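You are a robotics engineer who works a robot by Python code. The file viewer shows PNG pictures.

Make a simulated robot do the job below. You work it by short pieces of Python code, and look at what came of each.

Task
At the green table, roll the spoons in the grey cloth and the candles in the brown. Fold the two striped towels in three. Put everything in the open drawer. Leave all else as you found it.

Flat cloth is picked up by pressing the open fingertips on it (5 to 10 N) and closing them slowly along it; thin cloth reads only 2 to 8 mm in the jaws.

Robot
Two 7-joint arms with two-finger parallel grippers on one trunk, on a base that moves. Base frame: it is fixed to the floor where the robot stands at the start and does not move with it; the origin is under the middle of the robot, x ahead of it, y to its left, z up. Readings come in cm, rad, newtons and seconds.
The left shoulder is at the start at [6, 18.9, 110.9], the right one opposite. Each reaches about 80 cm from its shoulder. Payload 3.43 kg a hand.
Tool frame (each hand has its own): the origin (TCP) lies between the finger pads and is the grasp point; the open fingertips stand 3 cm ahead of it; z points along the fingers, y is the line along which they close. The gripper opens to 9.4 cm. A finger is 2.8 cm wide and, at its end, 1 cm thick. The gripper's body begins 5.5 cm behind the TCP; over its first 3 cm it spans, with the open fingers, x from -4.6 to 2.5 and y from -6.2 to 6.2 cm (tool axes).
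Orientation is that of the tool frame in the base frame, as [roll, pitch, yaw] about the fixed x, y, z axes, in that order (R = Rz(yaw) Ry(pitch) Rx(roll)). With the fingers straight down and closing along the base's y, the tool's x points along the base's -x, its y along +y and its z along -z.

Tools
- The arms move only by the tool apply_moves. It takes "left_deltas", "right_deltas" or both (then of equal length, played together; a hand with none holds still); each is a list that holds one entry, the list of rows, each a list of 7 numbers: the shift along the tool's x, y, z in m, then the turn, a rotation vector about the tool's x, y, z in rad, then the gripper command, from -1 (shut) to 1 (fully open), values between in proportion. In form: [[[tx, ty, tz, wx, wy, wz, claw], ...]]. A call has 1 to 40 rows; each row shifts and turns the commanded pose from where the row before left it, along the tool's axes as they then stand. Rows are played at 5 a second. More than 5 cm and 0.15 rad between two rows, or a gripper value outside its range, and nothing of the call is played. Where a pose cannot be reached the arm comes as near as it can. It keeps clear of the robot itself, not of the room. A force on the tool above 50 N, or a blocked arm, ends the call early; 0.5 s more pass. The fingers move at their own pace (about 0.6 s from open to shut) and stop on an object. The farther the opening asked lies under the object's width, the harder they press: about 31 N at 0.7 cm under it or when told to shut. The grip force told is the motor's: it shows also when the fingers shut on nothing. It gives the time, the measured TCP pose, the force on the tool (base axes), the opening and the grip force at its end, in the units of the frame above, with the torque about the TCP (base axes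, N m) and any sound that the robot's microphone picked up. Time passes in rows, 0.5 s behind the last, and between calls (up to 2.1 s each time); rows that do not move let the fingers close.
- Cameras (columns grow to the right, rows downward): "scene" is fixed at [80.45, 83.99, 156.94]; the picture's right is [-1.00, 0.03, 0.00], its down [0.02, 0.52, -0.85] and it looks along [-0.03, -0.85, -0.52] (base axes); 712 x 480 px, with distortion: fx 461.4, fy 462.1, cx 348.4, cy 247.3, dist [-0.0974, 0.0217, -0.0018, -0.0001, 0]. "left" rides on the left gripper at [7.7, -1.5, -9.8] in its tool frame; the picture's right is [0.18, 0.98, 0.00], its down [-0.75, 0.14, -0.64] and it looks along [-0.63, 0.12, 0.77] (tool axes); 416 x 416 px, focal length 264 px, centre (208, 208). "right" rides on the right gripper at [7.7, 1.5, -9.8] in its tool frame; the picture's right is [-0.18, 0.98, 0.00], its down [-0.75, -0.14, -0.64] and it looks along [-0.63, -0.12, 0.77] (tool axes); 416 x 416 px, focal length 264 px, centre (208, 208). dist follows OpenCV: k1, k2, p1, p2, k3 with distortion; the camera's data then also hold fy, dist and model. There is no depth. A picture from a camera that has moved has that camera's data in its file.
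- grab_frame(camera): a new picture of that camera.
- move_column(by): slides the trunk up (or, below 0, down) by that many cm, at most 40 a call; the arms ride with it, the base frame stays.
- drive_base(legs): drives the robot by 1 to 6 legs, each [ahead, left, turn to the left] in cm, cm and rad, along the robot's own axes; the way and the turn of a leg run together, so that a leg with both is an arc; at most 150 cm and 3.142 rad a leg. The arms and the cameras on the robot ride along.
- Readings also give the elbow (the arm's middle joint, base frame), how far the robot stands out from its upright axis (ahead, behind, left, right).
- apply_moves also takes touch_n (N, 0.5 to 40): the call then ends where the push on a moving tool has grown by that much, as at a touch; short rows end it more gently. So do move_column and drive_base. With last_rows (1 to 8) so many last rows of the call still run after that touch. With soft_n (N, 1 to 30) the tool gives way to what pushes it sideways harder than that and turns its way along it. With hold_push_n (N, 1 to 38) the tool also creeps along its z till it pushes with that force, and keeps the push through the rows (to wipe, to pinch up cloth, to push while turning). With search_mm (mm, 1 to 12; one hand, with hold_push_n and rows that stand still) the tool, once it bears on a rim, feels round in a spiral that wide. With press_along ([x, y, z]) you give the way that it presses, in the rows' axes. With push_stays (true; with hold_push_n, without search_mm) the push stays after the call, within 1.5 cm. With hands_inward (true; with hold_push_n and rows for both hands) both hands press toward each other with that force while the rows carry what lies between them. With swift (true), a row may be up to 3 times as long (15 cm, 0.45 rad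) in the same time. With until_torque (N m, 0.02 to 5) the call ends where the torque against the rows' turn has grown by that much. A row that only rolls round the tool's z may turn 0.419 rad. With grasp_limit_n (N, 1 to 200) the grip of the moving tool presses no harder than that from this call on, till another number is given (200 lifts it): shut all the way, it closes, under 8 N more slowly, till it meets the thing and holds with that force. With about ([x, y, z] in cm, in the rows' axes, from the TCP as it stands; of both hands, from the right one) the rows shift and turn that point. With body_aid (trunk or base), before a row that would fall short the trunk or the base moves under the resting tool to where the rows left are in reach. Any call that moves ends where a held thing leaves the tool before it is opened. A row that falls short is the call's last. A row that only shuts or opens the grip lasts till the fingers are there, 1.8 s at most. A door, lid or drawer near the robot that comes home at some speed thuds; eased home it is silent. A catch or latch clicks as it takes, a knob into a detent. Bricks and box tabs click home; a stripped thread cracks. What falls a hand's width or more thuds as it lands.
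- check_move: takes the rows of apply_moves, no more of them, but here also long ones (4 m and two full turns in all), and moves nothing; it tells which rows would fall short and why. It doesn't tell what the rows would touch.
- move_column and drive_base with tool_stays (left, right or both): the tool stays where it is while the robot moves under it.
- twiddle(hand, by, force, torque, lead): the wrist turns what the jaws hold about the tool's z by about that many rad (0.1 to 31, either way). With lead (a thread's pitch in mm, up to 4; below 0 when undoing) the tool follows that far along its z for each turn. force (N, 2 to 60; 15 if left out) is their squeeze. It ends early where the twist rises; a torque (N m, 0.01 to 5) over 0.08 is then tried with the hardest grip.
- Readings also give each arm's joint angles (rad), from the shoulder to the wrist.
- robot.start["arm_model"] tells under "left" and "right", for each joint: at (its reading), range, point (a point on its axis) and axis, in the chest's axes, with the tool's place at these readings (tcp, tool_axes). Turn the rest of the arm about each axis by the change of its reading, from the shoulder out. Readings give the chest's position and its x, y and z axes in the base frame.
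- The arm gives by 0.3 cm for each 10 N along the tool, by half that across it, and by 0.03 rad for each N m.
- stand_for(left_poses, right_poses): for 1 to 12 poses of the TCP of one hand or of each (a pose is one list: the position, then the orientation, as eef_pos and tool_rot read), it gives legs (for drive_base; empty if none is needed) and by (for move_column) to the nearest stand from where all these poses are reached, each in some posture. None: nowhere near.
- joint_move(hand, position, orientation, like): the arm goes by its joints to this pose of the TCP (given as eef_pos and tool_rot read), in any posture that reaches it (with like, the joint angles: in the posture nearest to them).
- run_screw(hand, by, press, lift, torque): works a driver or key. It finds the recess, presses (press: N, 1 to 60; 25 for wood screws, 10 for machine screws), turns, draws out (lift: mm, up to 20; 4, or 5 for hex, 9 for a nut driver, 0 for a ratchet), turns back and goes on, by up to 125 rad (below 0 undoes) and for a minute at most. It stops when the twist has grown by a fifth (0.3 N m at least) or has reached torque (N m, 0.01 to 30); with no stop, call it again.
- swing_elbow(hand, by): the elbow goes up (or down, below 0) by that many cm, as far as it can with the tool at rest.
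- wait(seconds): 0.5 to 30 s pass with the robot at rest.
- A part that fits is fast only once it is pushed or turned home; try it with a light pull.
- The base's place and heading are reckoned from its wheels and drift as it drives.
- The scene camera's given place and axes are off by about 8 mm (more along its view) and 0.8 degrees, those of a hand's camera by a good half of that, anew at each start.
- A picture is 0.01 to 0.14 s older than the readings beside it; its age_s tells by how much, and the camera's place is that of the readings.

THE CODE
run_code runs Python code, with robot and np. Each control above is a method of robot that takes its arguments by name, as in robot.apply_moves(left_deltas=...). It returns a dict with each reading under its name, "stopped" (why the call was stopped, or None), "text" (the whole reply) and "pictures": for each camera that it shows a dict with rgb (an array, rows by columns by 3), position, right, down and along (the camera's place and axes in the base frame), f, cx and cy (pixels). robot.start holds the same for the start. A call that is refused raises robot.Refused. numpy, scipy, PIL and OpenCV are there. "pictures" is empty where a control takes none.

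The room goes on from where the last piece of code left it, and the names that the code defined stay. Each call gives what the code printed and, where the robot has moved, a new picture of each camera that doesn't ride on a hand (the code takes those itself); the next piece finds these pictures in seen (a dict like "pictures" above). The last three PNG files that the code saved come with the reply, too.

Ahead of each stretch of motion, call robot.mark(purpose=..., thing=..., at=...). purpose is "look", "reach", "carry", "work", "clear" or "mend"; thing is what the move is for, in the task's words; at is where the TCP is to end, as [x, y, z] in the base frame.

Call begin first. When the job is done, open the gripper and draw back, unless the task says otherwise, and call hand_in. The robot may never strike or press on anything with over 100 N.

Request:
begin()

```text
The code runs in /workdir/runs/start0.
t: 0.0
left_eef_pos: [50.6, 28.43, 100.56]
left_tool_rot: [-3.138, -0.009, 3.14]
left_wrist_force: [0.0, 0.0, 0.0]
left_wrist_torque: [0.0, 0.0, 0.0]
left_opening: 9.41
left_grasp_force: 0.0
left_joint angles: [0.211, 0.583, 0.113, 1.494, 0.002, 0.958, -0.213]
left_elbow: [27.11, 23.39, 134.09]
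right_eef_pos: [33.94, -9.91, 101.51]
right_tool_rot: [-3.135, 0.004, 3.138]
right_wrist_force: [0.0, 0.0, 0.0]
right_wrist_torque: [0.0, 0.0, 0.0]
right_opening: 9.41
right_grasp_force: 0.0
right_joint angles: [-0.318, 0.028, 0.316, 2.096, -0.014, 0.698, 0.332]
right_elbow: [14.61, -16.09, 140.48]
trunk travel left (down, up): [-68.1, 30.9]
robot x, y, heading: [0.41, -0.46, -0.002]
stands out: [56.0, 23.0, 35.0, 27.0]
chest position: [0.14, 0.06, 110.84]
chest axes: [[1.0, 0.0, -0.0015], [0.0, 1.0, -0.0005], [0.0015, 0.0005, 1.0]]
at 0 s; pictures: scene
```

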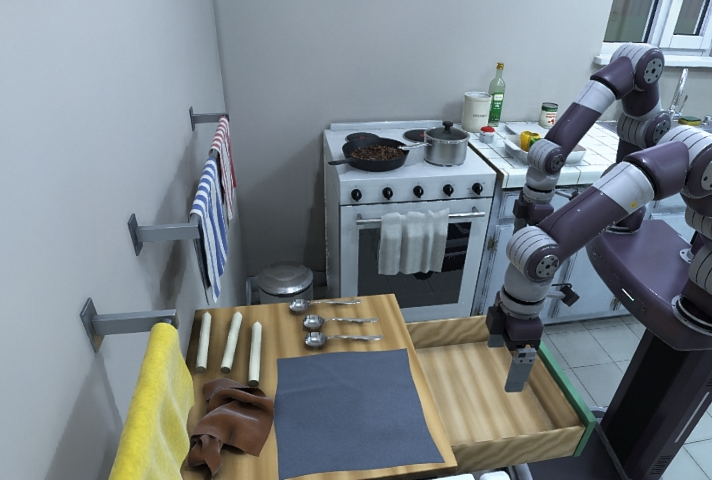

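```python
from PIL import Image
import cv2
print(robot.start.keys())
for k,v in robot.start.items():
    if k not in ('pictures','text'): print(k, v)
def save(p,name,s=2):
    im=Image.fromarray(p['rgb']); im=im.resize((im.width*s,im.height*s),Image.LANCZOS); im.save(name)
P={}
for c in ['scene','left','right']:
    r=robot.grab_frame(camera=c)
    p=r['pictures'][c]; P[c]=p
    print(c,{k:v for k,v in p.items() if k!='rgb'})
    save(p,c+'.png')
```

```text
dict_keys(['stopped', 'text', 't', 'left_eef_pos', 'left_tool_rot', 'left_wrist_force', 'left_wrist_torque', 'left_opening', 'left_grasp_force', 'left_joint angles', 'left_elbow', 'right_eef_pos', 'right_tool_rot', 'right_wrist_force', 'right_wrist_torque', 'right_opening', 'right_grasp_force', 'right_joint angles', 'right_elbow', 'trunk travel left (down, up)', 'robot x, y, heading', 'stands out', 'chest position', 'chest axes', 'pictures', 'arm_model'])
stopped None
t 0.0
left_eef_pos [50.6, 28.43, 100.56]
left_tool_rot [-3.138, -0.009, 3.14]
left_wrist_force [0.0, 0.0, 0.0]
left_wrist_torque [0.0, 0.0, 0.0]
left_opening 9.41
left_grasp_force 0.0
left_joint angles [0.211, 0.583, 0.113, 1.494, 0.002, 0.958, -0.213]
left_elbow [27.11, 23.39, 134.09]
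right_eef_pos [33.94, -9.91, 101.51]
right_tool_rot [-3.135, 0.004, 3.138]
right_wrist_force [0.0, 0.0, 0.0]
right_wrist_torque [0.0, 0.0, 0.0]
right_opening 9.41
right_grasp_force 0.0
right_joint angles [-0.318, 0.028, 0.316, 2.096, -0.014, 0.698, 0.332]
right_elbow [14.61, -16.09, 140.48]
trunk travel left (down, up) [-68.1, 30.9]
robot x, y, heading [0.41, -0.46, -0.002]
stands out [56.0, 23.0, 35.0, 27.0]
chest position [0.14, 0.06, 110.84]
chest axes [[1.0, 0.0, -0.0015], [0.0, 1.0, -0.0005], [0.0015, 0.0005, 1.0]]
arm_model {'left': {'at': [0.21084, 0.58277, 0.11414, 1.494, 0.00157, 0.95871, -0.21328], 'range': [[-2.25147, 2.25147], [-0.31416, 2.70526], [-0.45379, 1.65806], [0.03491, 2.56563], [-2.86234, 2.86234], [-2.00713, 0.95993], [-3.00197, 3.00197]], 'point': [[5.85, 18.83, -9.94], [5.84, 18.83, 0.06], [14.36, 20.65, 13.33], [26.91, 23.33, 23.3], [35.77, 25.23, 21.1], [50.42, 28.36, 10.44], [50.38, 28.35, 3.44]], 'axis': [[-0.0015, -0.0005, 1.0], [-0.2092, 0.9779, 0.0002], [-0.2092, 0.9779, 0.0002], [-0.2092, 0.9779, 0.0002], [-0.7967, -0.1705, 0.5798], [-0.2101, 0.9777, -0.0011], [0.006, 0.0024, 1.0]], 'slides': [False, False, False, False, False, False, False], 'tcp': [50.3, 28.32, -10.06], 'tool_axes': [[-1.0, 0.0017, 0.006], [0.0017, 1.0, -0.0024], [-0.006, -0.0024, -1.0]]}, 'right': {'at': [-0.3173, 0.0274, 0.31643, 2.09684, -0.01309, 0.69848, 0.33126], 'range': [[-2.25147, 2.25147], [-0.31416, 2.70526], [-0.45379, 1.65806], [0.03491, 2.56563], [-2.86234, 2.86234], [-2.00713, 0.95993], [-3.00197, 3.00197]], 'point': [[5.85, -18.93, -9.96], [5.84, -18.94, 0.04], [6.22, -18.81, 15.91], [14.39, -16.13, 29.7], [22.22, -13.56, 25.34], [33.51, -9.85, 11.3], [33.55, -9.9, 4.3]], 'axis': [[0.0015, 0.0005, -1.0], [-0.3121, 0.9501, 0.0], [-0.3121, 0.9501, 0.0], [-0.3121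, 0.9501, 0.0], [0.6139, 0.2017, -0.7632], [-0.3216, 0.9469, -0.0085], [0.0065, -0.0067, -1.0]], 'slides': [False, False, False, False, False, False, False], 'tcp': [33.64, -9.99, -9.2], 'tool_axes': [[-1.0, 0.0039, -0.0065], [0.0039, 1.0, -0.0067], [0.0065, -0.0067, -1.0]]}}
scene {'position': array([ 80.45,  83.99, 156.94]), 'right': array([-0.9995,  0.0326,  0.    ]), 'down': array([ 0.0171,  0.5239, -0.8516]), 'along': array([-0.0278, -0.8512, -0.5242]), 'f': 461.4, 'cx': 348.4, 'cy': 247.3, 'fy': 462.1, 'dist': array([-0.0974,  0.0217, -0.0018, -0.0001,  0.    ]), 'model': 'radial', 'age_s': 0.066}
left {'position': array([ 42.87,  26.96, 110.44]), 'right': array([-0.1825,  0.9832, -0.0026]), 'down': array([0.7588, 0.1426, 0.6355]), 'along': array([ 0.6252,  0.114 , -0.772 ]), 'f': 264.0, 'cx': 208.0, 'cy': 208.0, 'age_s': 0.066}
right {'position': array([ 26.2 ,  -8.29, 111.26]), 'right': array([ 0.188 ,  0.9822, -0.0075]), 'down': array([ 0.75  , -0.1386,  0.6468]), 'along': array([ 0.6342, -0.1273, -0.7626]), 'f': 264.0, 'cx': 208.0, 'cy': 208.0, 'age_s': 0.071}
at 0 s; pictures: scene.png, left.png, right.png
```

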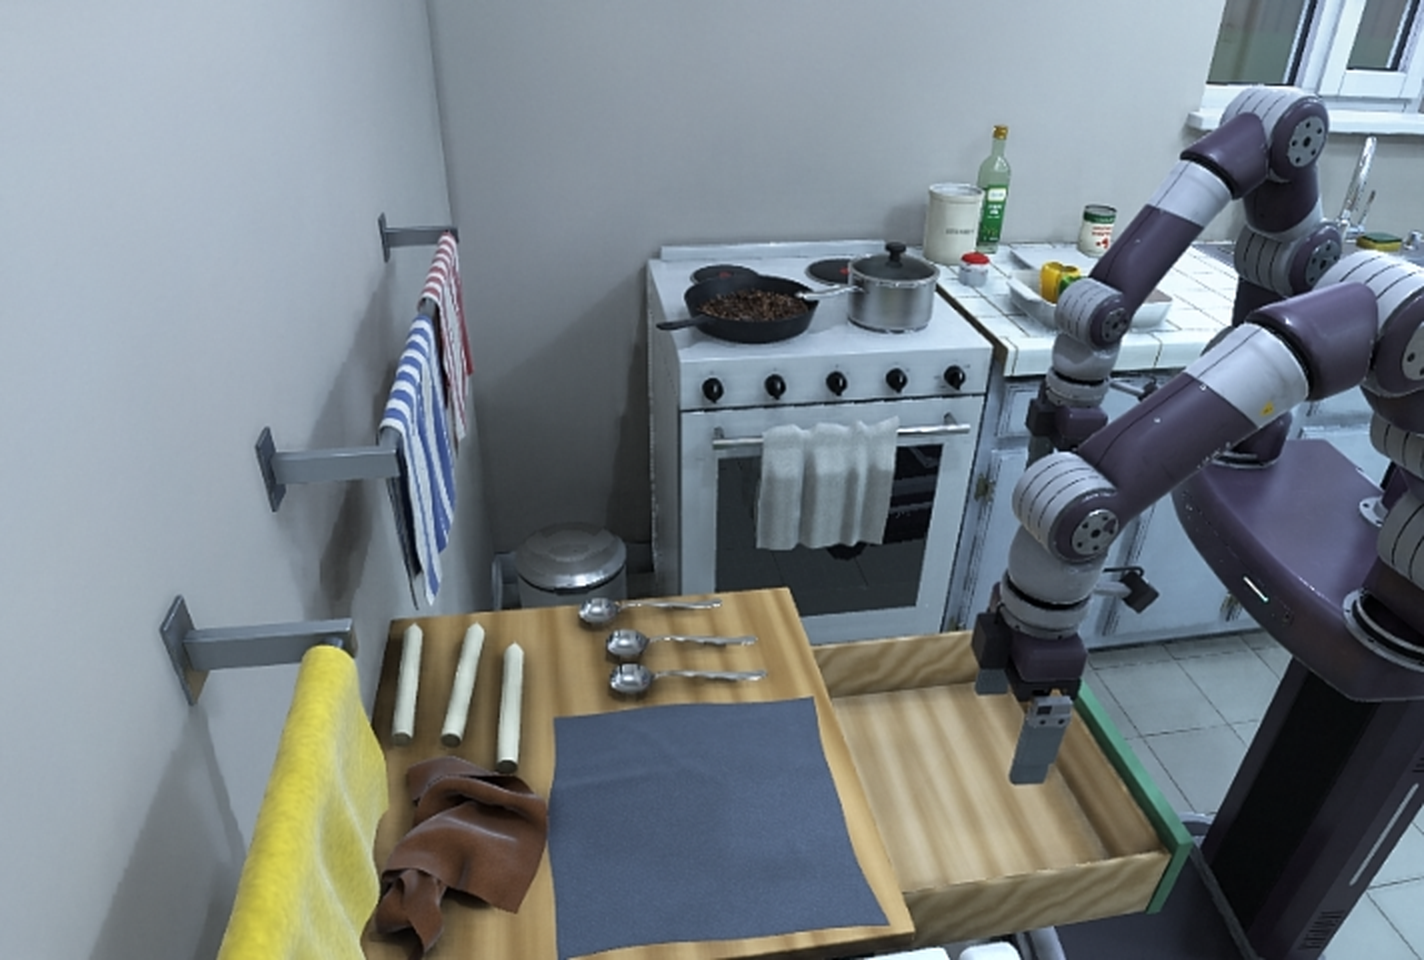

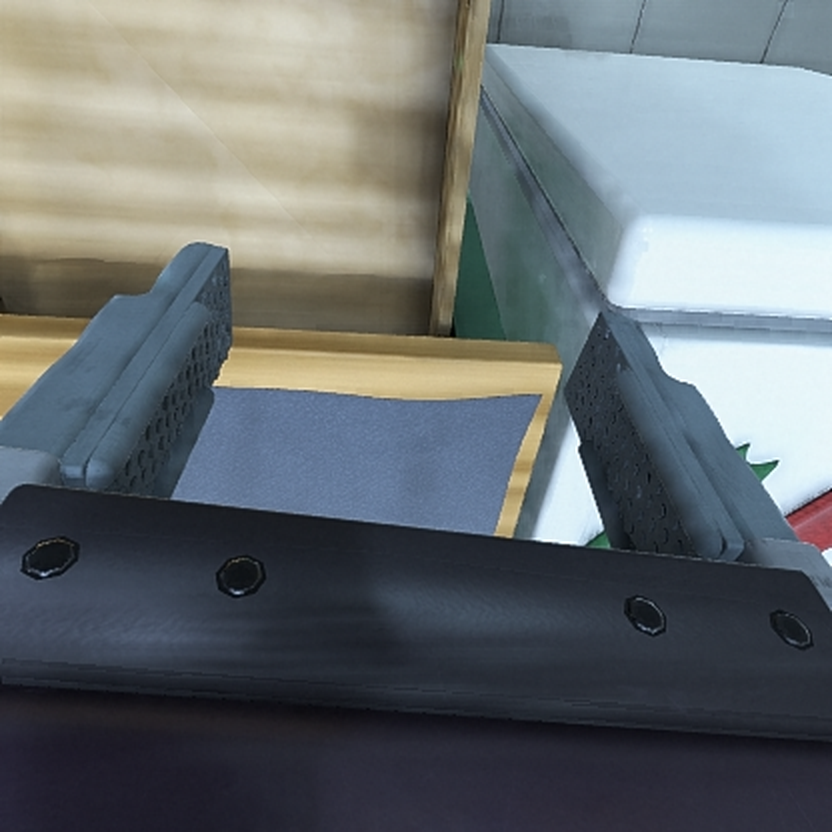

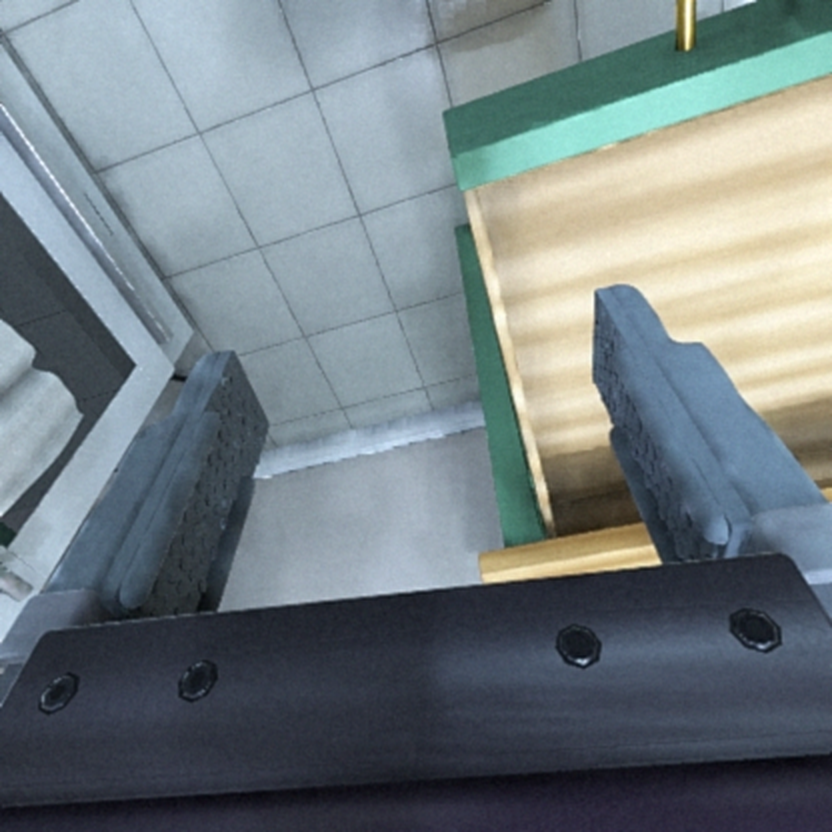

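```python
def ray(p,u,v):
    if 'dist' in p and p['dist'] is not None:
        K=np.array([[p['f'],0,p['cx']],[0,p.get('fy',p['f']),p['cy']],[0,0,1.]])
        xy=cv2.undistortPoints(np.array([[[u,v]]],float),K,np.array(p['dist'],float))[0,0]
    else:
        xy=[(u-p['cx'])/p['f'],(v-p['cy'])/p['f']]
    d=np.array(p['along'])+xy[0]*np.array(p['right'])+xy[1]*np.array(p['down'])
    return np.array(p['position'],float), d/np.linalg.norm(d)
def onz(p,u,v,z):
    o,d=ray(p,u,v); return o+d*(z-o[2])/d[2]
def onx(p,u,v,x):
    o,d=ray(p,u,v); return o+d*(x-o[0])/d[0]
def tri(*obs):
    A=np.zeros((3,3));b=np.zeros(3);rs=[]
    for p,u,v in obs:
        o,d=ray(p,u,v);M=np.eye(3)-np.outer(d,d);A+=M;b+=M@o;rs.append((o,M))
    X=np.linalg.solve(A,b)
    return X.round(2),[round(float(np.linalg.norm(M@(X-o))),2) for o,M in rs]
def proj(p,X):
    X=np.array(X,float)-p['position']
    x=X@p['right']/(X@p['along']);y=X@p['down']/(X@p['along'])
    if 'dist' in p and p['dist'] is not None:
        k1,k2,p1,p2,k3=p['dist'];r2=x*x+y*y;c=1+k1*r2+k2*r2*r2
        x,y=x*c+2*p1*x*y+p2*(r2+2*x*x), y*c+p1*(r2+2*y*y)+2*p2*x*y
    return np.array([p['f']*x+p['cx'],p.get('fy',p['f'])*y+p['cy']])
from PIL import ImageDraw
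def crop(p,box,name,s=5,grid=20):
    im=Image.fromarray(p['rgb']).crop(box); im=im.resize((im.width*s,im.height*s),Image.BICUBIC)
    d=ImageDraw.Draw(im)
    if grid:
        for u in range((box[0]//grid+1)*grid,box[2],grid):
            x=(u+.5-box[0])*s; d.line([x,0,x,8],fill=(255,0,0)); d.text((x+2,8),str(u),fill=(255,0,0))
            for v in range((box[1]//grid+1)*grid,box[3],grid):
                y=(v+.5-box[1])*s; d.ellipse([x-1,y-1,x+1,y+1],fill=(255,0,0))
        for v in range((box[1]//grid+1)*grid,box[3],grid):
            y=(v+.5-box[1])*s; d.line([0,y,8,y],fill=(255,0,0)); d.text((10,y-4),str(v),fill=(255,0,0))
    im.save(name)
P0=dict(P)
crop(P['scene'],(170,280,470,480),'a.png',5)
crop(P['scene'],(380,290,630,480),'b.png',5)
crop(P['scene'],(70,90,270,370),'c.png',4)
print(tri((P['scene'],457,466),(P['left'],280,181)))
print(tri((P['scene'],394,293.5),(P['right'],240,290)))
print(tri((P['scene'],394,293.5),(P['right'],240,278)))
```

```text
(array([59.5 , 38.47, 83.4 ]), [0.65, 0.65])
(array([ 65.96, -10.21,  85.5 ]), [0.65, 0.65])
(array([ 65.48, -10.48,  84.3 ]), [0.22, 0.22])
at 0 s; pictures: a.png, b.png, c.png
```

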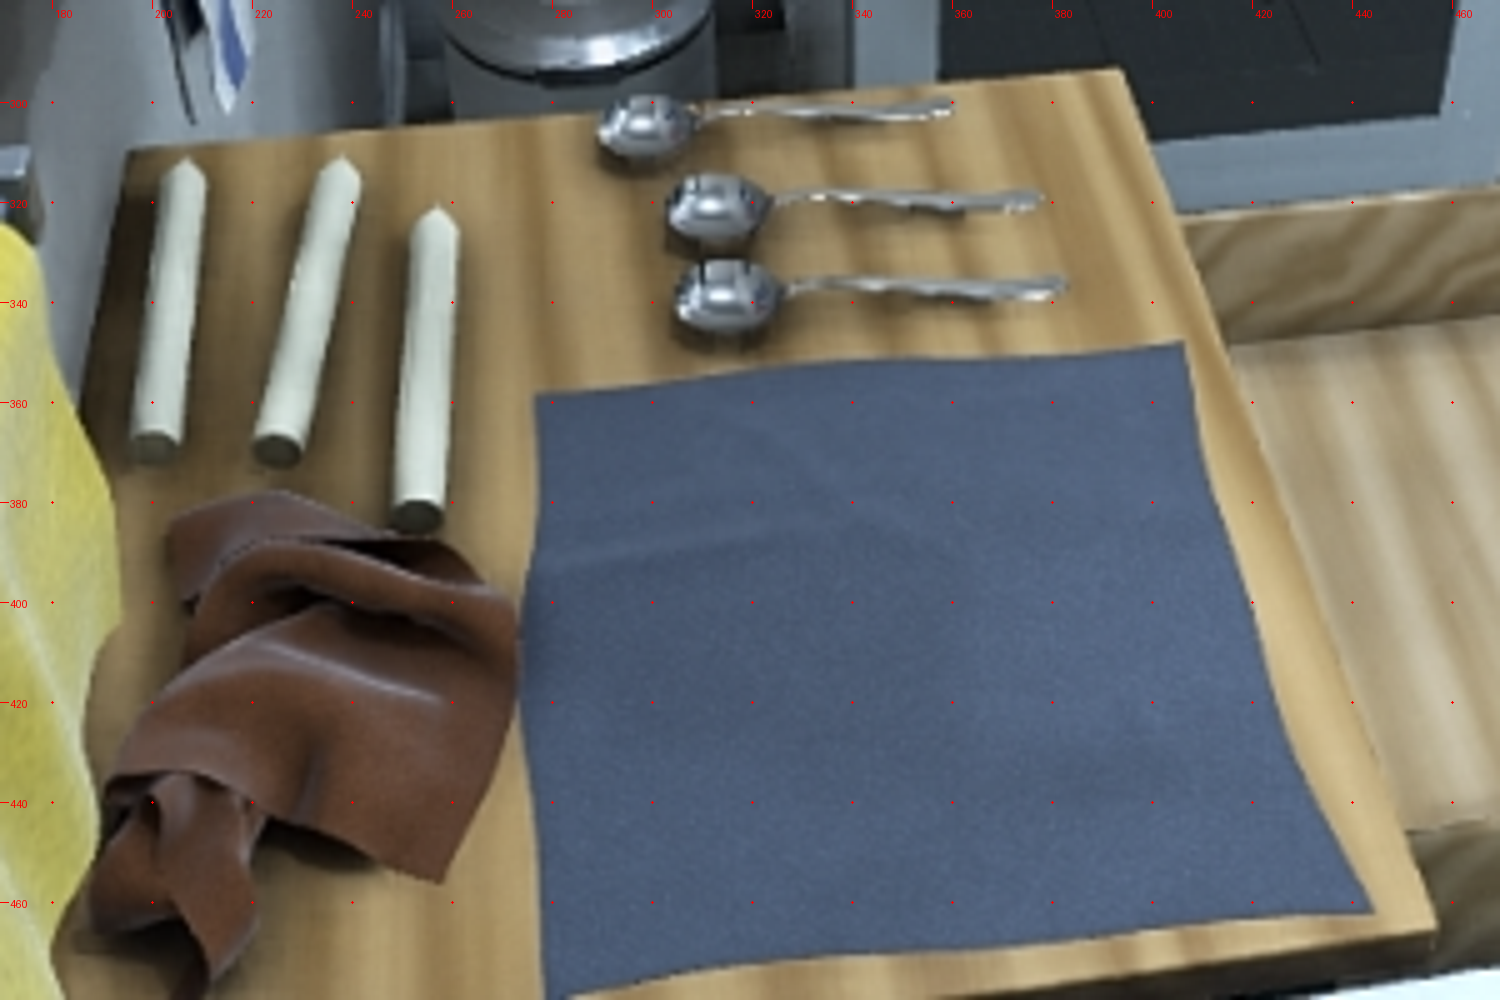

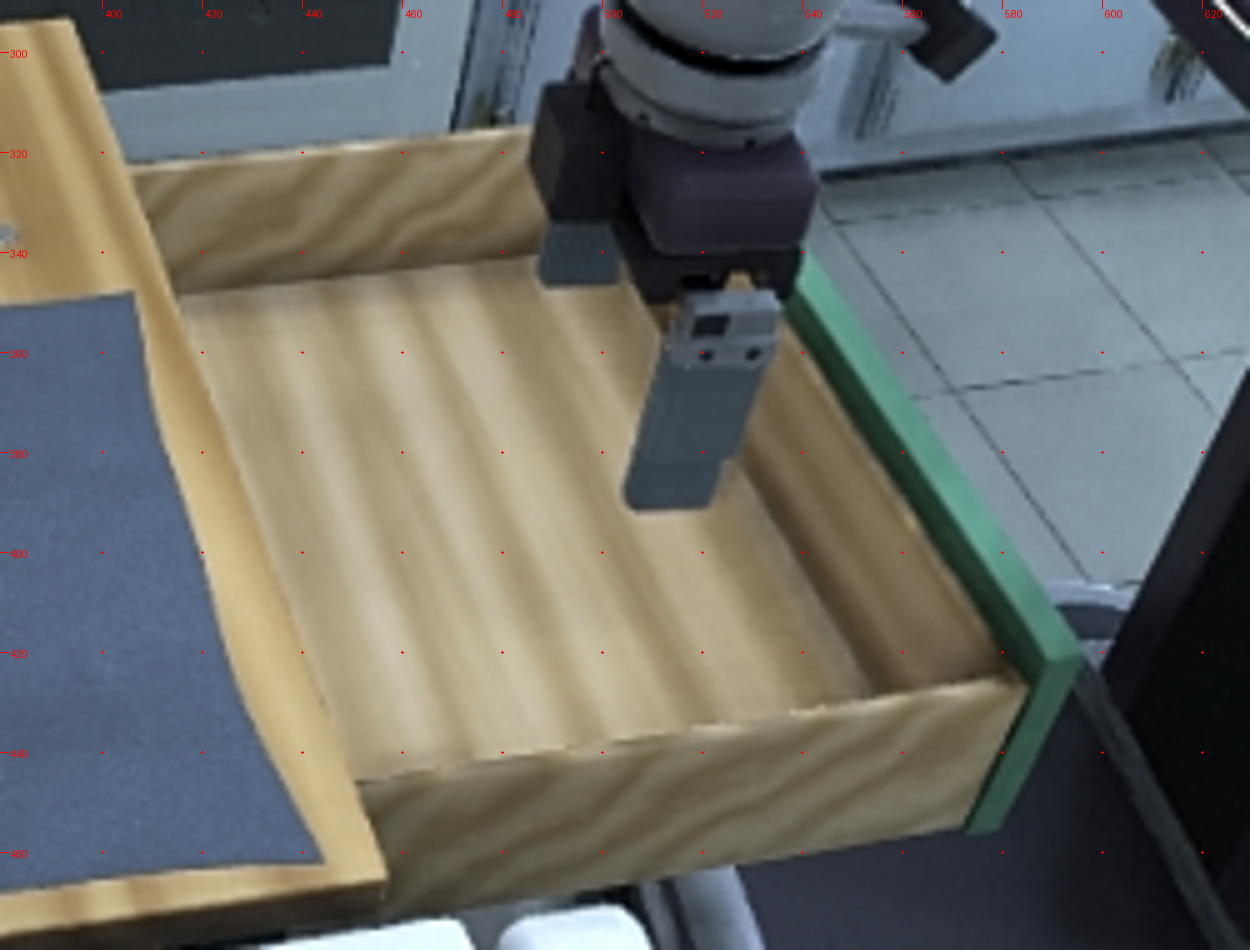

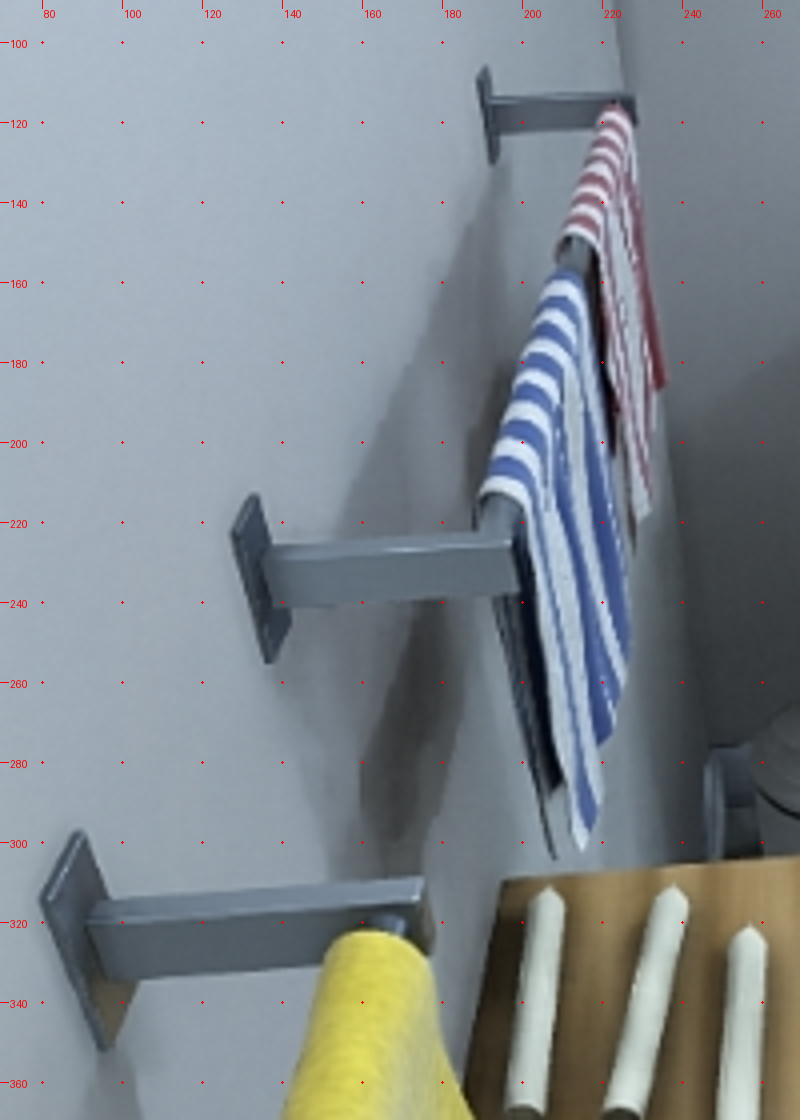

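```python
S=P0['scene']
Z=84.5
for n,(u,v) in dict(tFL=(456.5,465.5),tFR=(394,293.5),tBR=(195,309.5),g1=(276.5,358.5),g2=(406.5,348),g3=(444.5,462),g4=(279,481),
   s1b=(289,306),s1h=(360,301.5),s2b=(303,322),s2h=(378,320),s3b=(304,340),s3h=(383,337),
   b1=(258,456),b2=(273,400),b3=(203,385),b4=(188,463)).items():
    print(n,onz(S,u,v,Z).round(1))
for n,(u,v) in dict(c1t=(206.5,311),c1b=(200.5,369),c2t=(238,311),c2b=(225,369.5),c3t=(257,321),c3b=(253,382.5)).items():
    print(n,onz(S,u,v,Z+1.1).round(1))
L=P0['left'];R=P0['right']
print('g3',tri((S,444.5,462),(L,272,196.5)))
# drawer
print('drawer front top right corner', onz(R,227,79,80).round(1))
for z in (78,80,82):
    print(z,[onz(S,u,v,z).round(1) for u,v in [(408,323),(485,315),(451,446),(584,425),(595,421),(588,421)]])
    print(z,[onz(R,u,v,z).round(1) for u,v in [(227,79),(231,94),(275,268)]],[onz(L,u,v,z).round(1) for u,v in [(222,167),(242,0)]])
crop(L,(0,0,416,300),'a.png',3);crop(R,(0,0,416,300),'b.png',3)
```

```text
tFL [60.3 38.6 84.5]
tFR [ 65.6 -10.5  84.5]
tBR [115.6  -5.4  84.5]
g1 [93.7 11.8 84.5]
g2 [65.1  9.4 84.5]
g3 [62.3 37.8 84.5]
g4 [90.6 40.4 84.5]
s1b [92.3 -6.3 84.5]
s1h [74.5 -7.5 84.5]
s2b [88.5 -0.1 84.5]
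s2h [70.6 -0.3 84.5]
s3b [88.   6.1 84.5]
s3h [70.   5.7 84.5]
b1 [94.7 35.5 84.5]
b2 [93.3 23.1 84.5]
b3 [108.1  19.   84.5]
b4 [106.8  36.8  84.5]
c1t [112.1  -3.4  85.6]
c1b [109.2  15.6  85.6]
c2t [104.4  -3.3  85.6]
c2b [104.   15.8  85.6]
c3t [99.3  0.5 85.6]
c3b [97.6 19.5 85.6]
g3 (array([61.65, 38.02, 83.95]), [0.73, 0.73])
drawer front top right corner [34.3 -8.  80. ]
78 [array([62.1, -6.4, 78. ]), array([41.1, -8.7, 78. ]), array([58.7, 30.2, 78. ]), array([30.1, 27.2, 78. ]), array([27.3, 26.4, 78. ]), array([28.8, 26.3, 78. ])]
78 [array([34.9, -7.9, 78. ]), array([36.6, -7.7, 78. ]), array([72.1, -3.4, 78. ])] [array([61.4, 32.3, 78. ]), array([43. , 30.2, 78. ])]
80 [array([62.5, -4.1, 80. ]), array([42.1, -6.3, 80. ]), array([59.2, 31.6, 80. ]), array([31.3, 28.6, 80. ]), array([28.6, 27.8, 80. ]), array([30.1, 27.7, 80. ])]
80 [array([34.3, -8. , 80. ]), array([36. , -7.7, 80. ]), array([69.3, -3.7, 80. ])] [array([60.3, 32. , 80. ]), array([43., 30., 80.])]
82 [array([63. , -1.8, 82. ]), array([43.1, -4. , 82. ]), array([59.8, 33. , 82. ]), array([32.6, 30.1, 82. ]), array([30. , 29.3, 82. ]), array([31.4, 29.2, 82. ])]
82 [array([33.8, -8. , 82. ]), array([35.4, -7.8, 82. ]), array([66.6, -4. , 82. ])] [array([59.1, 31.7, 82. ]), array([43. , 29.8, 82. ])]
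at 0 s; pictures: a.png, b.png
```

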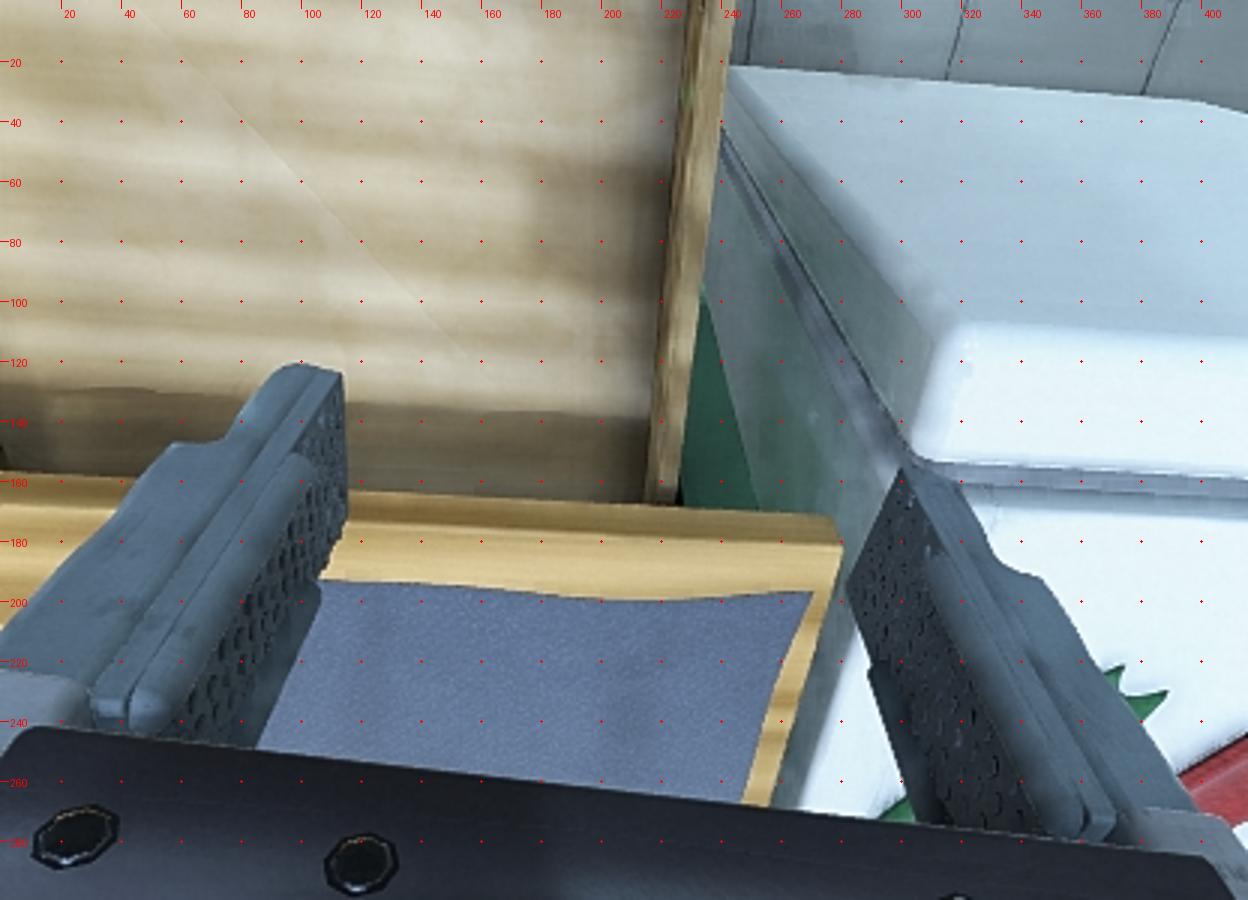

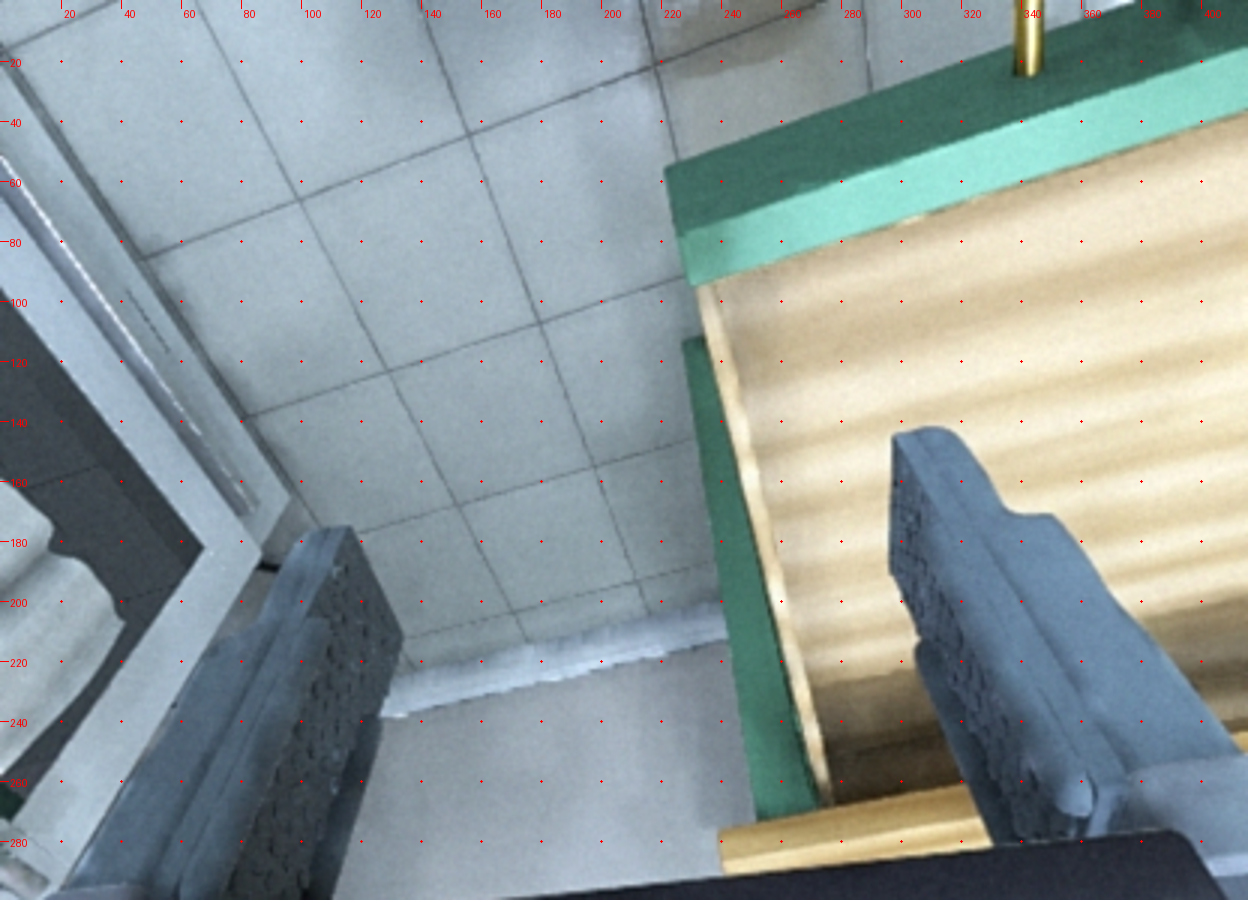

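```python
import time
th=np.radians(5.8); O=np.array([65.4,-10.6,0]); ea=np.array([np.cos(th),np.sin(th),0]); eb=np.array([-np.sin(th),np.cos(th),0]); ez=np.array([0,0,1.])
def toT(X): X=np.array(X,float)-O; return np.array([X@ea,X@eb,X[2]])
def toW(a,b,z): return O+a*ea+b*eb+z*ez
def ona(p,u,v,a):
    o,d=ray(p,u,v); return toT(o+d*(a-(o-O)@ea)/(d@ea))
def onb(p,u,v,b):
    o,d=ray(p,u,v); return toT(o+d*(b-(o-O)@eb)/(d@eb))
print('baseboard',[toT(onz(R,u,v,0)).round(1) for u,v in [(135,224),(238,200)]])
print('tiles',[toT(onz(R,u,v,0)).round(1) for u,v in [(100,66),(156,44),(218,22),(128,123),(180,107),(152,168),(198,155)]])
print('stove bottom',[toT(onz(R,u,v,0)).round(1) for u,v in [(48,86),(81,138),(96,164),(106,176)]])
for a in (52,54,56):
    print(a,'brackets',[ona(S,u,v,a).round(1) for u,v in [(191,118),(134,233),(88,324)]])
for z in (88,92):
    print('stove top',[toT(onz(S,u,v,z)).round(1) for u,v in [(340,181),(496,173),(324,131)]])
print('handle',[tri((S,380,272),(R,40,207)),tri((S,442,269),(R,40,207))])
print('bin',[toT(onz(S,u,v,z)).round(1) for u,v,z in [(285,277,45),(285,277,30),(285,277,60)]])
print('cab',[toT(onz(S,u,v,0)).round(1) for u,v in [(545,325),(625,316)]])
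print('column',[toT(onb(S,u,v,b)+0) .round(1) for u,v,b in [(603,420,12),(603,420,24),(625,365,24),(588,240,0),(645,340,40)]])
print('robot in T',toT([0,0,0]).round(1))
crop(S,(480,180,712,480),'a.png',4); crop(S,(220,100,560,330),'b.png',4)
```

```text
baseboard [array([ 51.2, -66. ,   0. ]), array([50.5, -4.5,  0. ])]
tiles [array([-28. , -40.7,   0. ]), array([-28.5, -17.3,   0. ]), array([-28.4,   5.9,   0. ]), array([ -4.8, -41.1,   0. ]), array([ -4.9, -17. ,   0. ]), array([ 19.1, -40.6,   0. ]), array([ 18.6, -16.7,   0. ])]
stove bottom [array([-27.6, -64.6,   0. ]), array([ -4.5, -64.9,   0. ]), array([  9.3, -65.8,   0. ]), array([ 16.8, -64.8,   0. ])]
52 brackets [array([ 52. , -42.8, 120.2]), array([ 52. ,  21. , 118.4]), array([ 52. ,  44.7, 118.3])]
54 brackets [array([ 54. , -52.7, 117.5]), array([ 54. ,  15.8, 115.6]), array([ 54. ,  41.2, 115.5])]
56 brackets [array([ 56. , -62.6, 114.8]), array([ 56. ,  10.6, 112.8]), array([ 56. ,  37.7, 112.7])]
stove top [array([  6.4, -65.4,  88. ]), array([-55.1, -65.6,  88. ]), array([   7. , -126.8,   88. ])]
stove top [array([  7.5, -56.3,  92. ]), array([-50.5, -56.4,  92. ]), array([   8., -114.,   92.])]
handle [(array([ 63.51, -63.06,  55.34]), [0.4, 0.4]), (array([ 47.31, -38.6 ,  76.27]), [3.18, 3.18])]
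bin [array([ 29.8, -67.6,  45. ]), array([ 30.5, -89.1,  30. ]), array([ 29.1, -46.2,  60. ])]
cab [array([-100.2,  -70.4,    0. ]), array([-147.6,  -70.1,    0. ])]
column [array([-132. ,   36.1,   34.3]), array([-116.9,   46.6,   52.5]), array([-115.6,   46.5,   74.1]), array([-115.4,   22.4,   96.4]), array([-97.6,  60.8,  99.6])]
robot in T [-64.   17.2   0. ]
at 0 s; pictures: a.png, b.png
```

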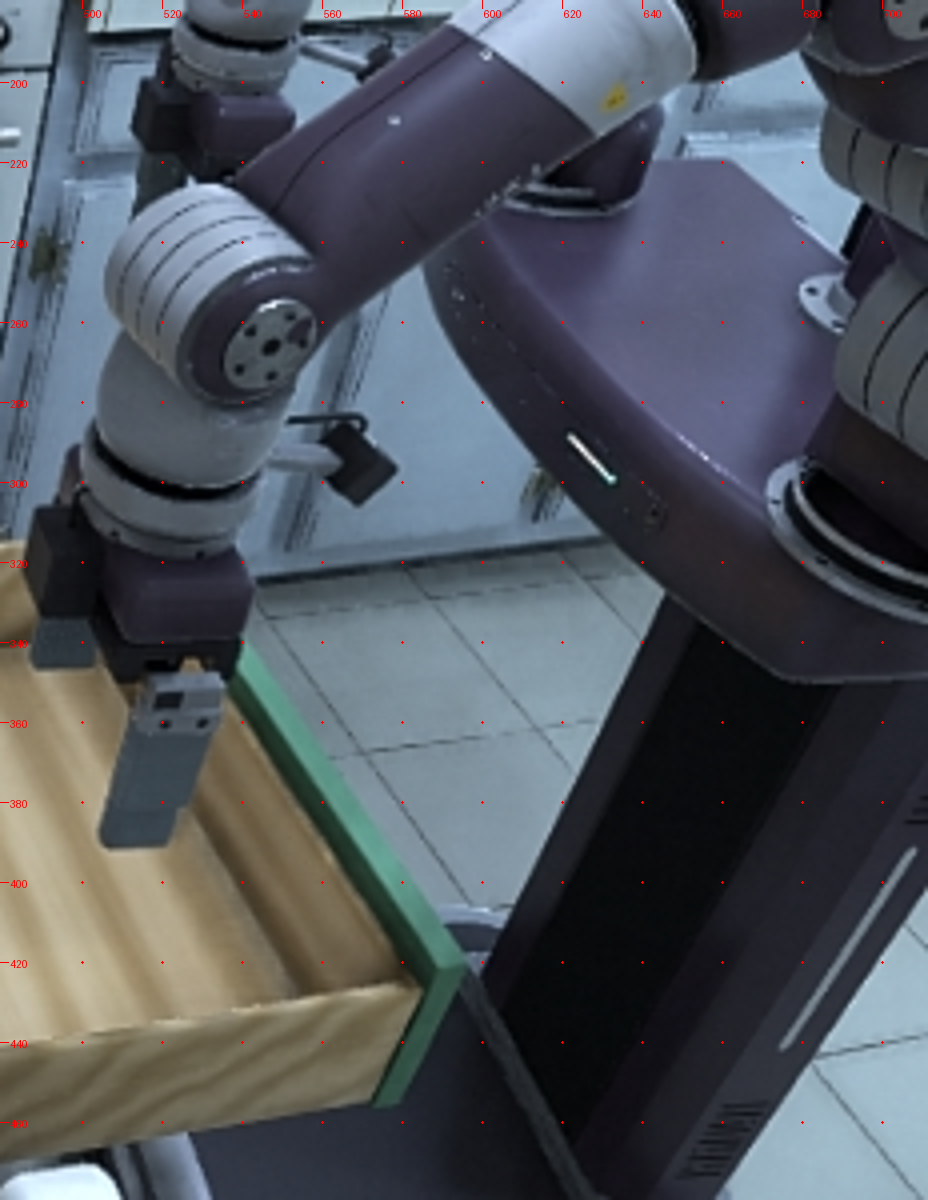

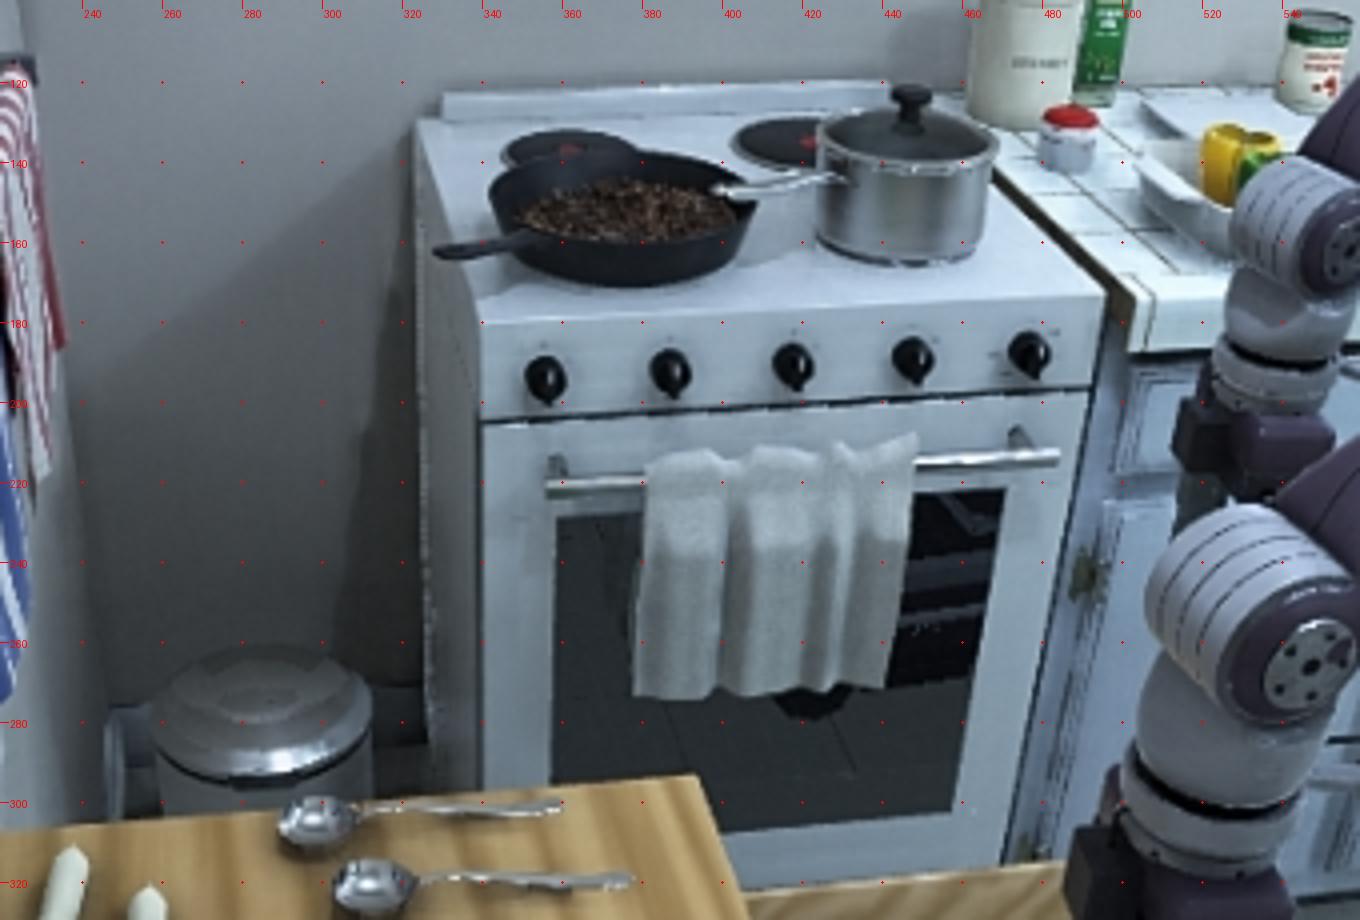

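```python
def ony(p,u,v,y):
    o,d=ray(p,u,v); return o+d*(y-o[1])/d[1]
for w in (4,6,8,10,12):
    print(w,[ony(S,u,v,y).round(1) for u,v,y in [(600,423,-w),(645,328,-w),(622,463,w),(689,351,w)]])
for z in (10,20,25,30,35):
    print(z,[onz(S,u,v,z).round(1) for u,v in [(592,407),(605,407),(525,464),(535,478),(515,470),(596,424),(625,478)]])
for z in (92,95,98,100):
    print('trunk',z,[onz(S,u,v,z).round(1) for u,v in [(586,245),(600,275),(625,305),(675,349),(662,219)]])
print(robot.stand_for(right_poses=[[*toW(40,12,87),np.pi,0,np.pi]]))
print(robot.stand_for(left_poses=[[*toW(15,30,87),np.pi,0,np.pi]]))
print(robot.stand_for(left_poses=[[*toW(30,45,87),np.pi,0,np.pi]],right_poses=[[*toW(30,10,87),np.pi,0,np.pi]]))
crop(S,(490,380,712,480),'a.png',6)
```

```text
4 [array([-2.9, -4. , 35.1]), array([-3.1, -4. , 75.3]), array([-10.1,   4. ,  24.5]), array([-11.6,   4. ,  73.8])]
6 [array([-4.8, -6. , 32.4]), array([-5. , -6. , 73.4]), array([-7.9,  6. , 27.8]), array([-9.3,  6. , 75.9])]
8 [array([-6.7, -8. , 29.6]), array([-6.9, -8. , 71.6]), array([-5.6,  8. , 31.1]), array([-7.,  8., 78.])]
10 [array([ -8.6, -10. ,  26.8]), array([ -8.8, -10. ,  69.7]), array([-3.3, 10. , 34.4]), array([-4.7, 10. , 80.1])]
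12 [array([-10.5, -12. ,  24.1]), array([-10.7, -12. ,  67.9]), array([-1.1, 12. , 37.7]), array([-2.4, 12. , 82.1])]
10 [array([-20.5, -29.9,  10. ]), array([-25.8, -29.5,  10. ]), array([15.3, -7.1, 10. ]), array([13.6, -1.6, 10. ]), array([19.6, -5.1, 10. ]), array([-18.3, -21.8,  10. ]), array([-18.1,   1. ,  10. ])]
20 [array([-13.6, -22.2,  20. ]), array([-18.6, -21.8,  20. ]), array([19.7, -0.9, 20. ]), array([18.1,  4.2, 20. ]), array([23.7,  1. , 20. ]), array([-11.6, -14.6,  20. ]), array([-11.4,   6.6,  20. ])]
25 [array([-10.2, -18.3,  25. ]), array([-15. , -17.9,  25. ]), array([21.9,  2.2, 25. ]), array([20.4,  7.1, 25. ]), array([25.8,  4. , 25. ]), array([ -8.2, -11. ,  25. ]), array([-8.1,  9.5, 25. ])]
30 [array([ -6.8, -14.4,  30. ]), array([-11.4, -14. ,  30. ]), array([24.1,  5.3, 30. ]), array([22.7, 10. , 30. ]), array([27.9,  7. , 30. ]), array([-4.9, -7.4, 30. ]), array([-4.7, 12.3, 30. ])]
35 [array([ -3.3, -10.5,  35. ]), array([ -7.8, -10.2,  35. ]), array([26.4,  8.4, 35. ]), array([25., 13., 35.]), array([29.9, 10.1, 35. ]), array([-1.5, -3.8, 35. ]), array([-1.3, 15.1, 35. ])]
trunk 92 [array([ 11. , -20.4,  92. ]), array([14.3, -6. , 92. ]), array([14.3,  6. , 92. ]), array([11.2, 20.7, 92. ]), array([-21.6, -34.9,  92. ])]
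trunk 95 [array([ 14.2, -15.6,  95. ]), array([17.3, -1.9, 95. ]), array([17.3,  9.6, 95. ]), array([14.4, 23.6, 95. ]), array([-16.9, -29.4,  95. ])]
trunk 98 [array([ 17.4, -10.8,  98. ]), array([20.4,  2.3, 98. ]), array([20.4, 13.2, 98. ]), array([17.6, 26.6, 98. ]), array([-12.2, -23.9,  98. ])]
trunk 100 [array([ 19.6,  -7.5, 100. ]), array([ 22.4,   5.1, 100. ]), array([ 22.4,  15.6, 100. ]), array([ 19.8,  28.5, 100. ]), array([ -9. , -20.2, 100. ])]
{'stopped': None, 'text': 'legs: [[37.5, 0.0, 0.0], [0.0, 0.0, 1.571]]\nby: 0.0', 'legs': [[37.5, 0.0, 0.0], [0.0, 0.0, 1.571]], 'by': 0.0, 'pictures': {}}
{'stopped': None, 'text': 'legs: [[30.0, 0.0, 0.0]]\nby: 0.0', 'legs': [[30.0, 0.0, 0.0]], 'by': 0.0, 'pictures': {}}
{'stopped': None, 'text': 'legs: [[75.0, -30.0, 0.0], [0.0, 0.0, 0.262]]\nby: 10.0', 'legs': [[75.0, -30.0, 0.0], [0.0, 0.0, 0.262]], 'by': 10.0, 'pictures': {}}
at 0 s; pictures: scene, a.png
```

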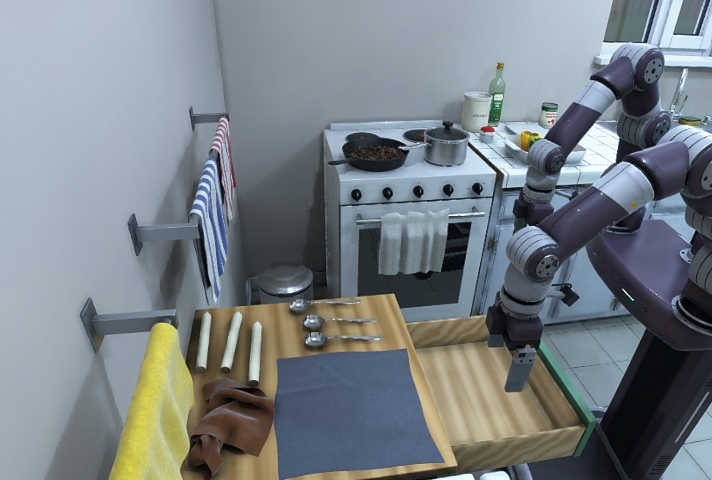

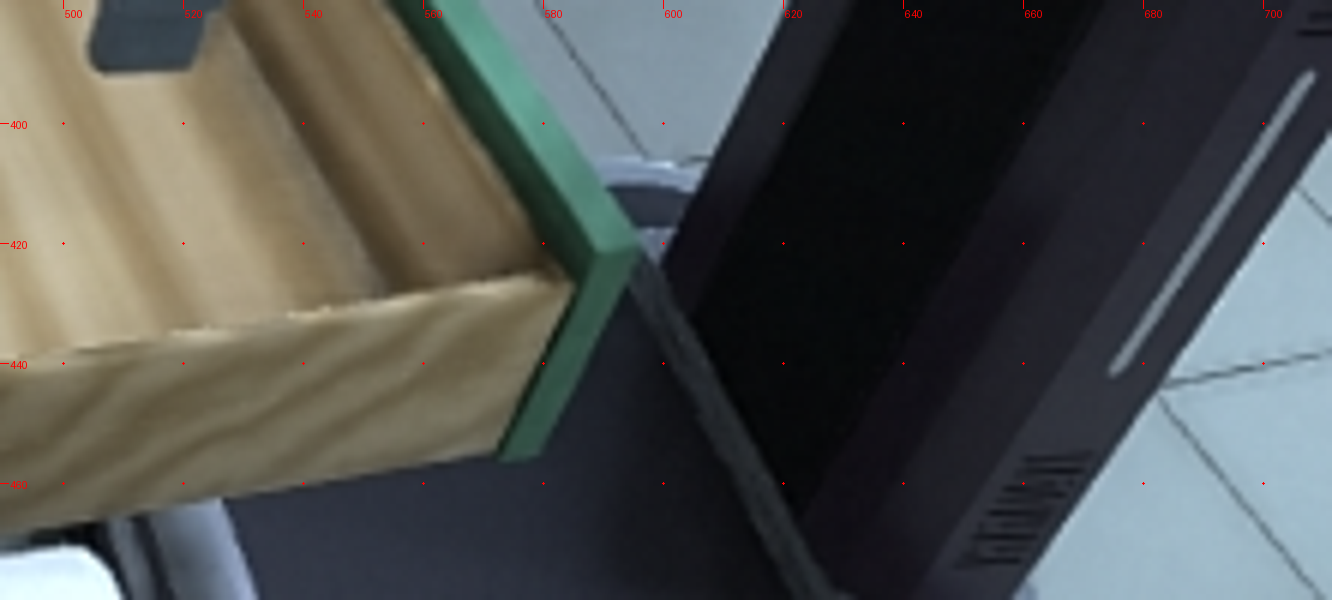

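```python
from scipy.spatial.transform import Rotation as Rot, Slerp
from scipy.optimize import least_squares
AM=robot.start['arm_model']
ST=dict(robot.start)
def upd(r):
    for k,v in r.items():
        if k not in ('pictures','text'): ST[k]=v
    return r
def fk(h,q,pts=False):
    m=AM[h];Rm=np.eye(3);t=np.zeros(3);PP=[]
    for i in range(7):
        ax=np.array(m['axis'][i]);ax/=np.linalg.norm(ax);p=np.array(m['point'][i])
        PP.append(Rm@p+t)
        Ri=Rot.from_rotvec(ax*(q[i]-m['at'][i])).as_matrix()
        t=Rm@(p-Ri@p)+t;Rm=Rm@Ri
    T=Rm@np.array(m['tcp'])+t; RR=Rm@np.array(m['tool_axes']).T
    return (T,RR,np.array(PP)) if pts else (T,RR)
RT=np.stack([ea,eb,ez],1)   # table frame -> base frame
def chestT(a,b,z,hd=0):
    return np.array([a,b,z]),Rot.from_euler('z',hd,degrees=True).as_matrix()
def ik(h,p,Rm,chest,q0=None,n=6,margin=0.02):
    cp,cR=chest;pl=cR.T@(np.array(p)-cp);Rl=cR.T@Rm
    lo,hi=np.array(AM[h]['range']).T;lo=lo+margin;hi=hi-margin
    def f(q):
        T,RR=fk(h,q);return np.r_[T-pl,30*Rot.from_matrix(RR@Rl.T).as_rotvec()]
    best=None;rng=np.random.default_rng(0)
    for k in range(n):
        q=np.clip(np.array(AM[h]['at'] if q0 is None else q0),lo+1e-3,hi-1e-3) if k==0 else rng.uniform(lo,hi)
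        s=least_squares(f,q,bounds=(lo,hi),max_nfev=60)
        if best is None or s.cost<best.cost-1e-6: best=s
        if best.cost<1e-3: break
    return best.x.round(2),round(float(np.sqrt(2*best.cost)),2)
D0=np.diag([-1.,1,-1])
def ori(yaw=0,fwd=0,side=0):
    # table frame. yaw: spin about the vertical; fwd: fingers tip toward +a; side: fingers tip toward +b
    return Rot.from_euler('x',side,degrees=True).as_matrix()@Rot.from_euler('y',-fwd,degrees=True).as_matrix()@Rot.from_euler('z',yaw,degrees=True).as_matrix()@D0
for zc in (116,121,126):
  for rb in (26,31):
    ch=chestT(-33,rb,zc)
    print(zc,rb,[ (ik('left',(a,42,87.5),ori(-90,f),ch,n=1)[1],ik('right',(a,26,87.5),ori(90,f),ch,n=1)[1]) for a,f in [(4,0),(24,0),(27.5,0),(27.5,5),(27.5,10)]])
# calibrate hints: projected fingertips
def pose(h):
    return np.array(ST[h+'_eef_pos'],float),Rot.from_euler('xyz',ST[h+'_tool_rot']).as_matrix()
p,Rm=pose('left')
for y in (-4.7,4.7,5.7):
    print(y,[proj(S,p+Rm@np.array([x,y,3])).round(1) for x in (-1.4,1.4)])
crop(S,(470,300,560,400),'a.png',10,10)
```

```text
116 26 [(0.91, 1.87), (5.34, 0.24), (0.0, 1.42), (0.0, 0.0), (0.0, 0.31)]
116 31 [(0.56, 1.98), (5.47, 0.0), (0.0, 0.51), (0.51, 0.12), (0.0, 0.0)]
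121 26 [(0.1, 1.68), (0.0, 0.0), (5.91, 1.24), (4.82, 0.0), (0.0, 0.0)]
121 31 [(0.52, 1.5), (0.15, 0.08), (6.05, 0.27), (0.0, 0.0), (0.0, 0.0)]
126 26 [(0.0, 1.69), (0.0, 1.12), (0.0, 1.58), (0.0, 0.0), (0.0, 0.0)]
126 31 [(0.08, 0.93), (0.0, 0.0), (0.0, 0.55), (0.36, 0.69), (0.0, 0.0)]
-4.7 [array([493.1, 348.4]), array([508. , 347.7])]
4.7 [array([509.1, 388. ]), array([525.3, 387.1])]
5.7 [array([511. , 392.7]), array([527.4, 391.8])]
at 0 s; pictures: a.png
```

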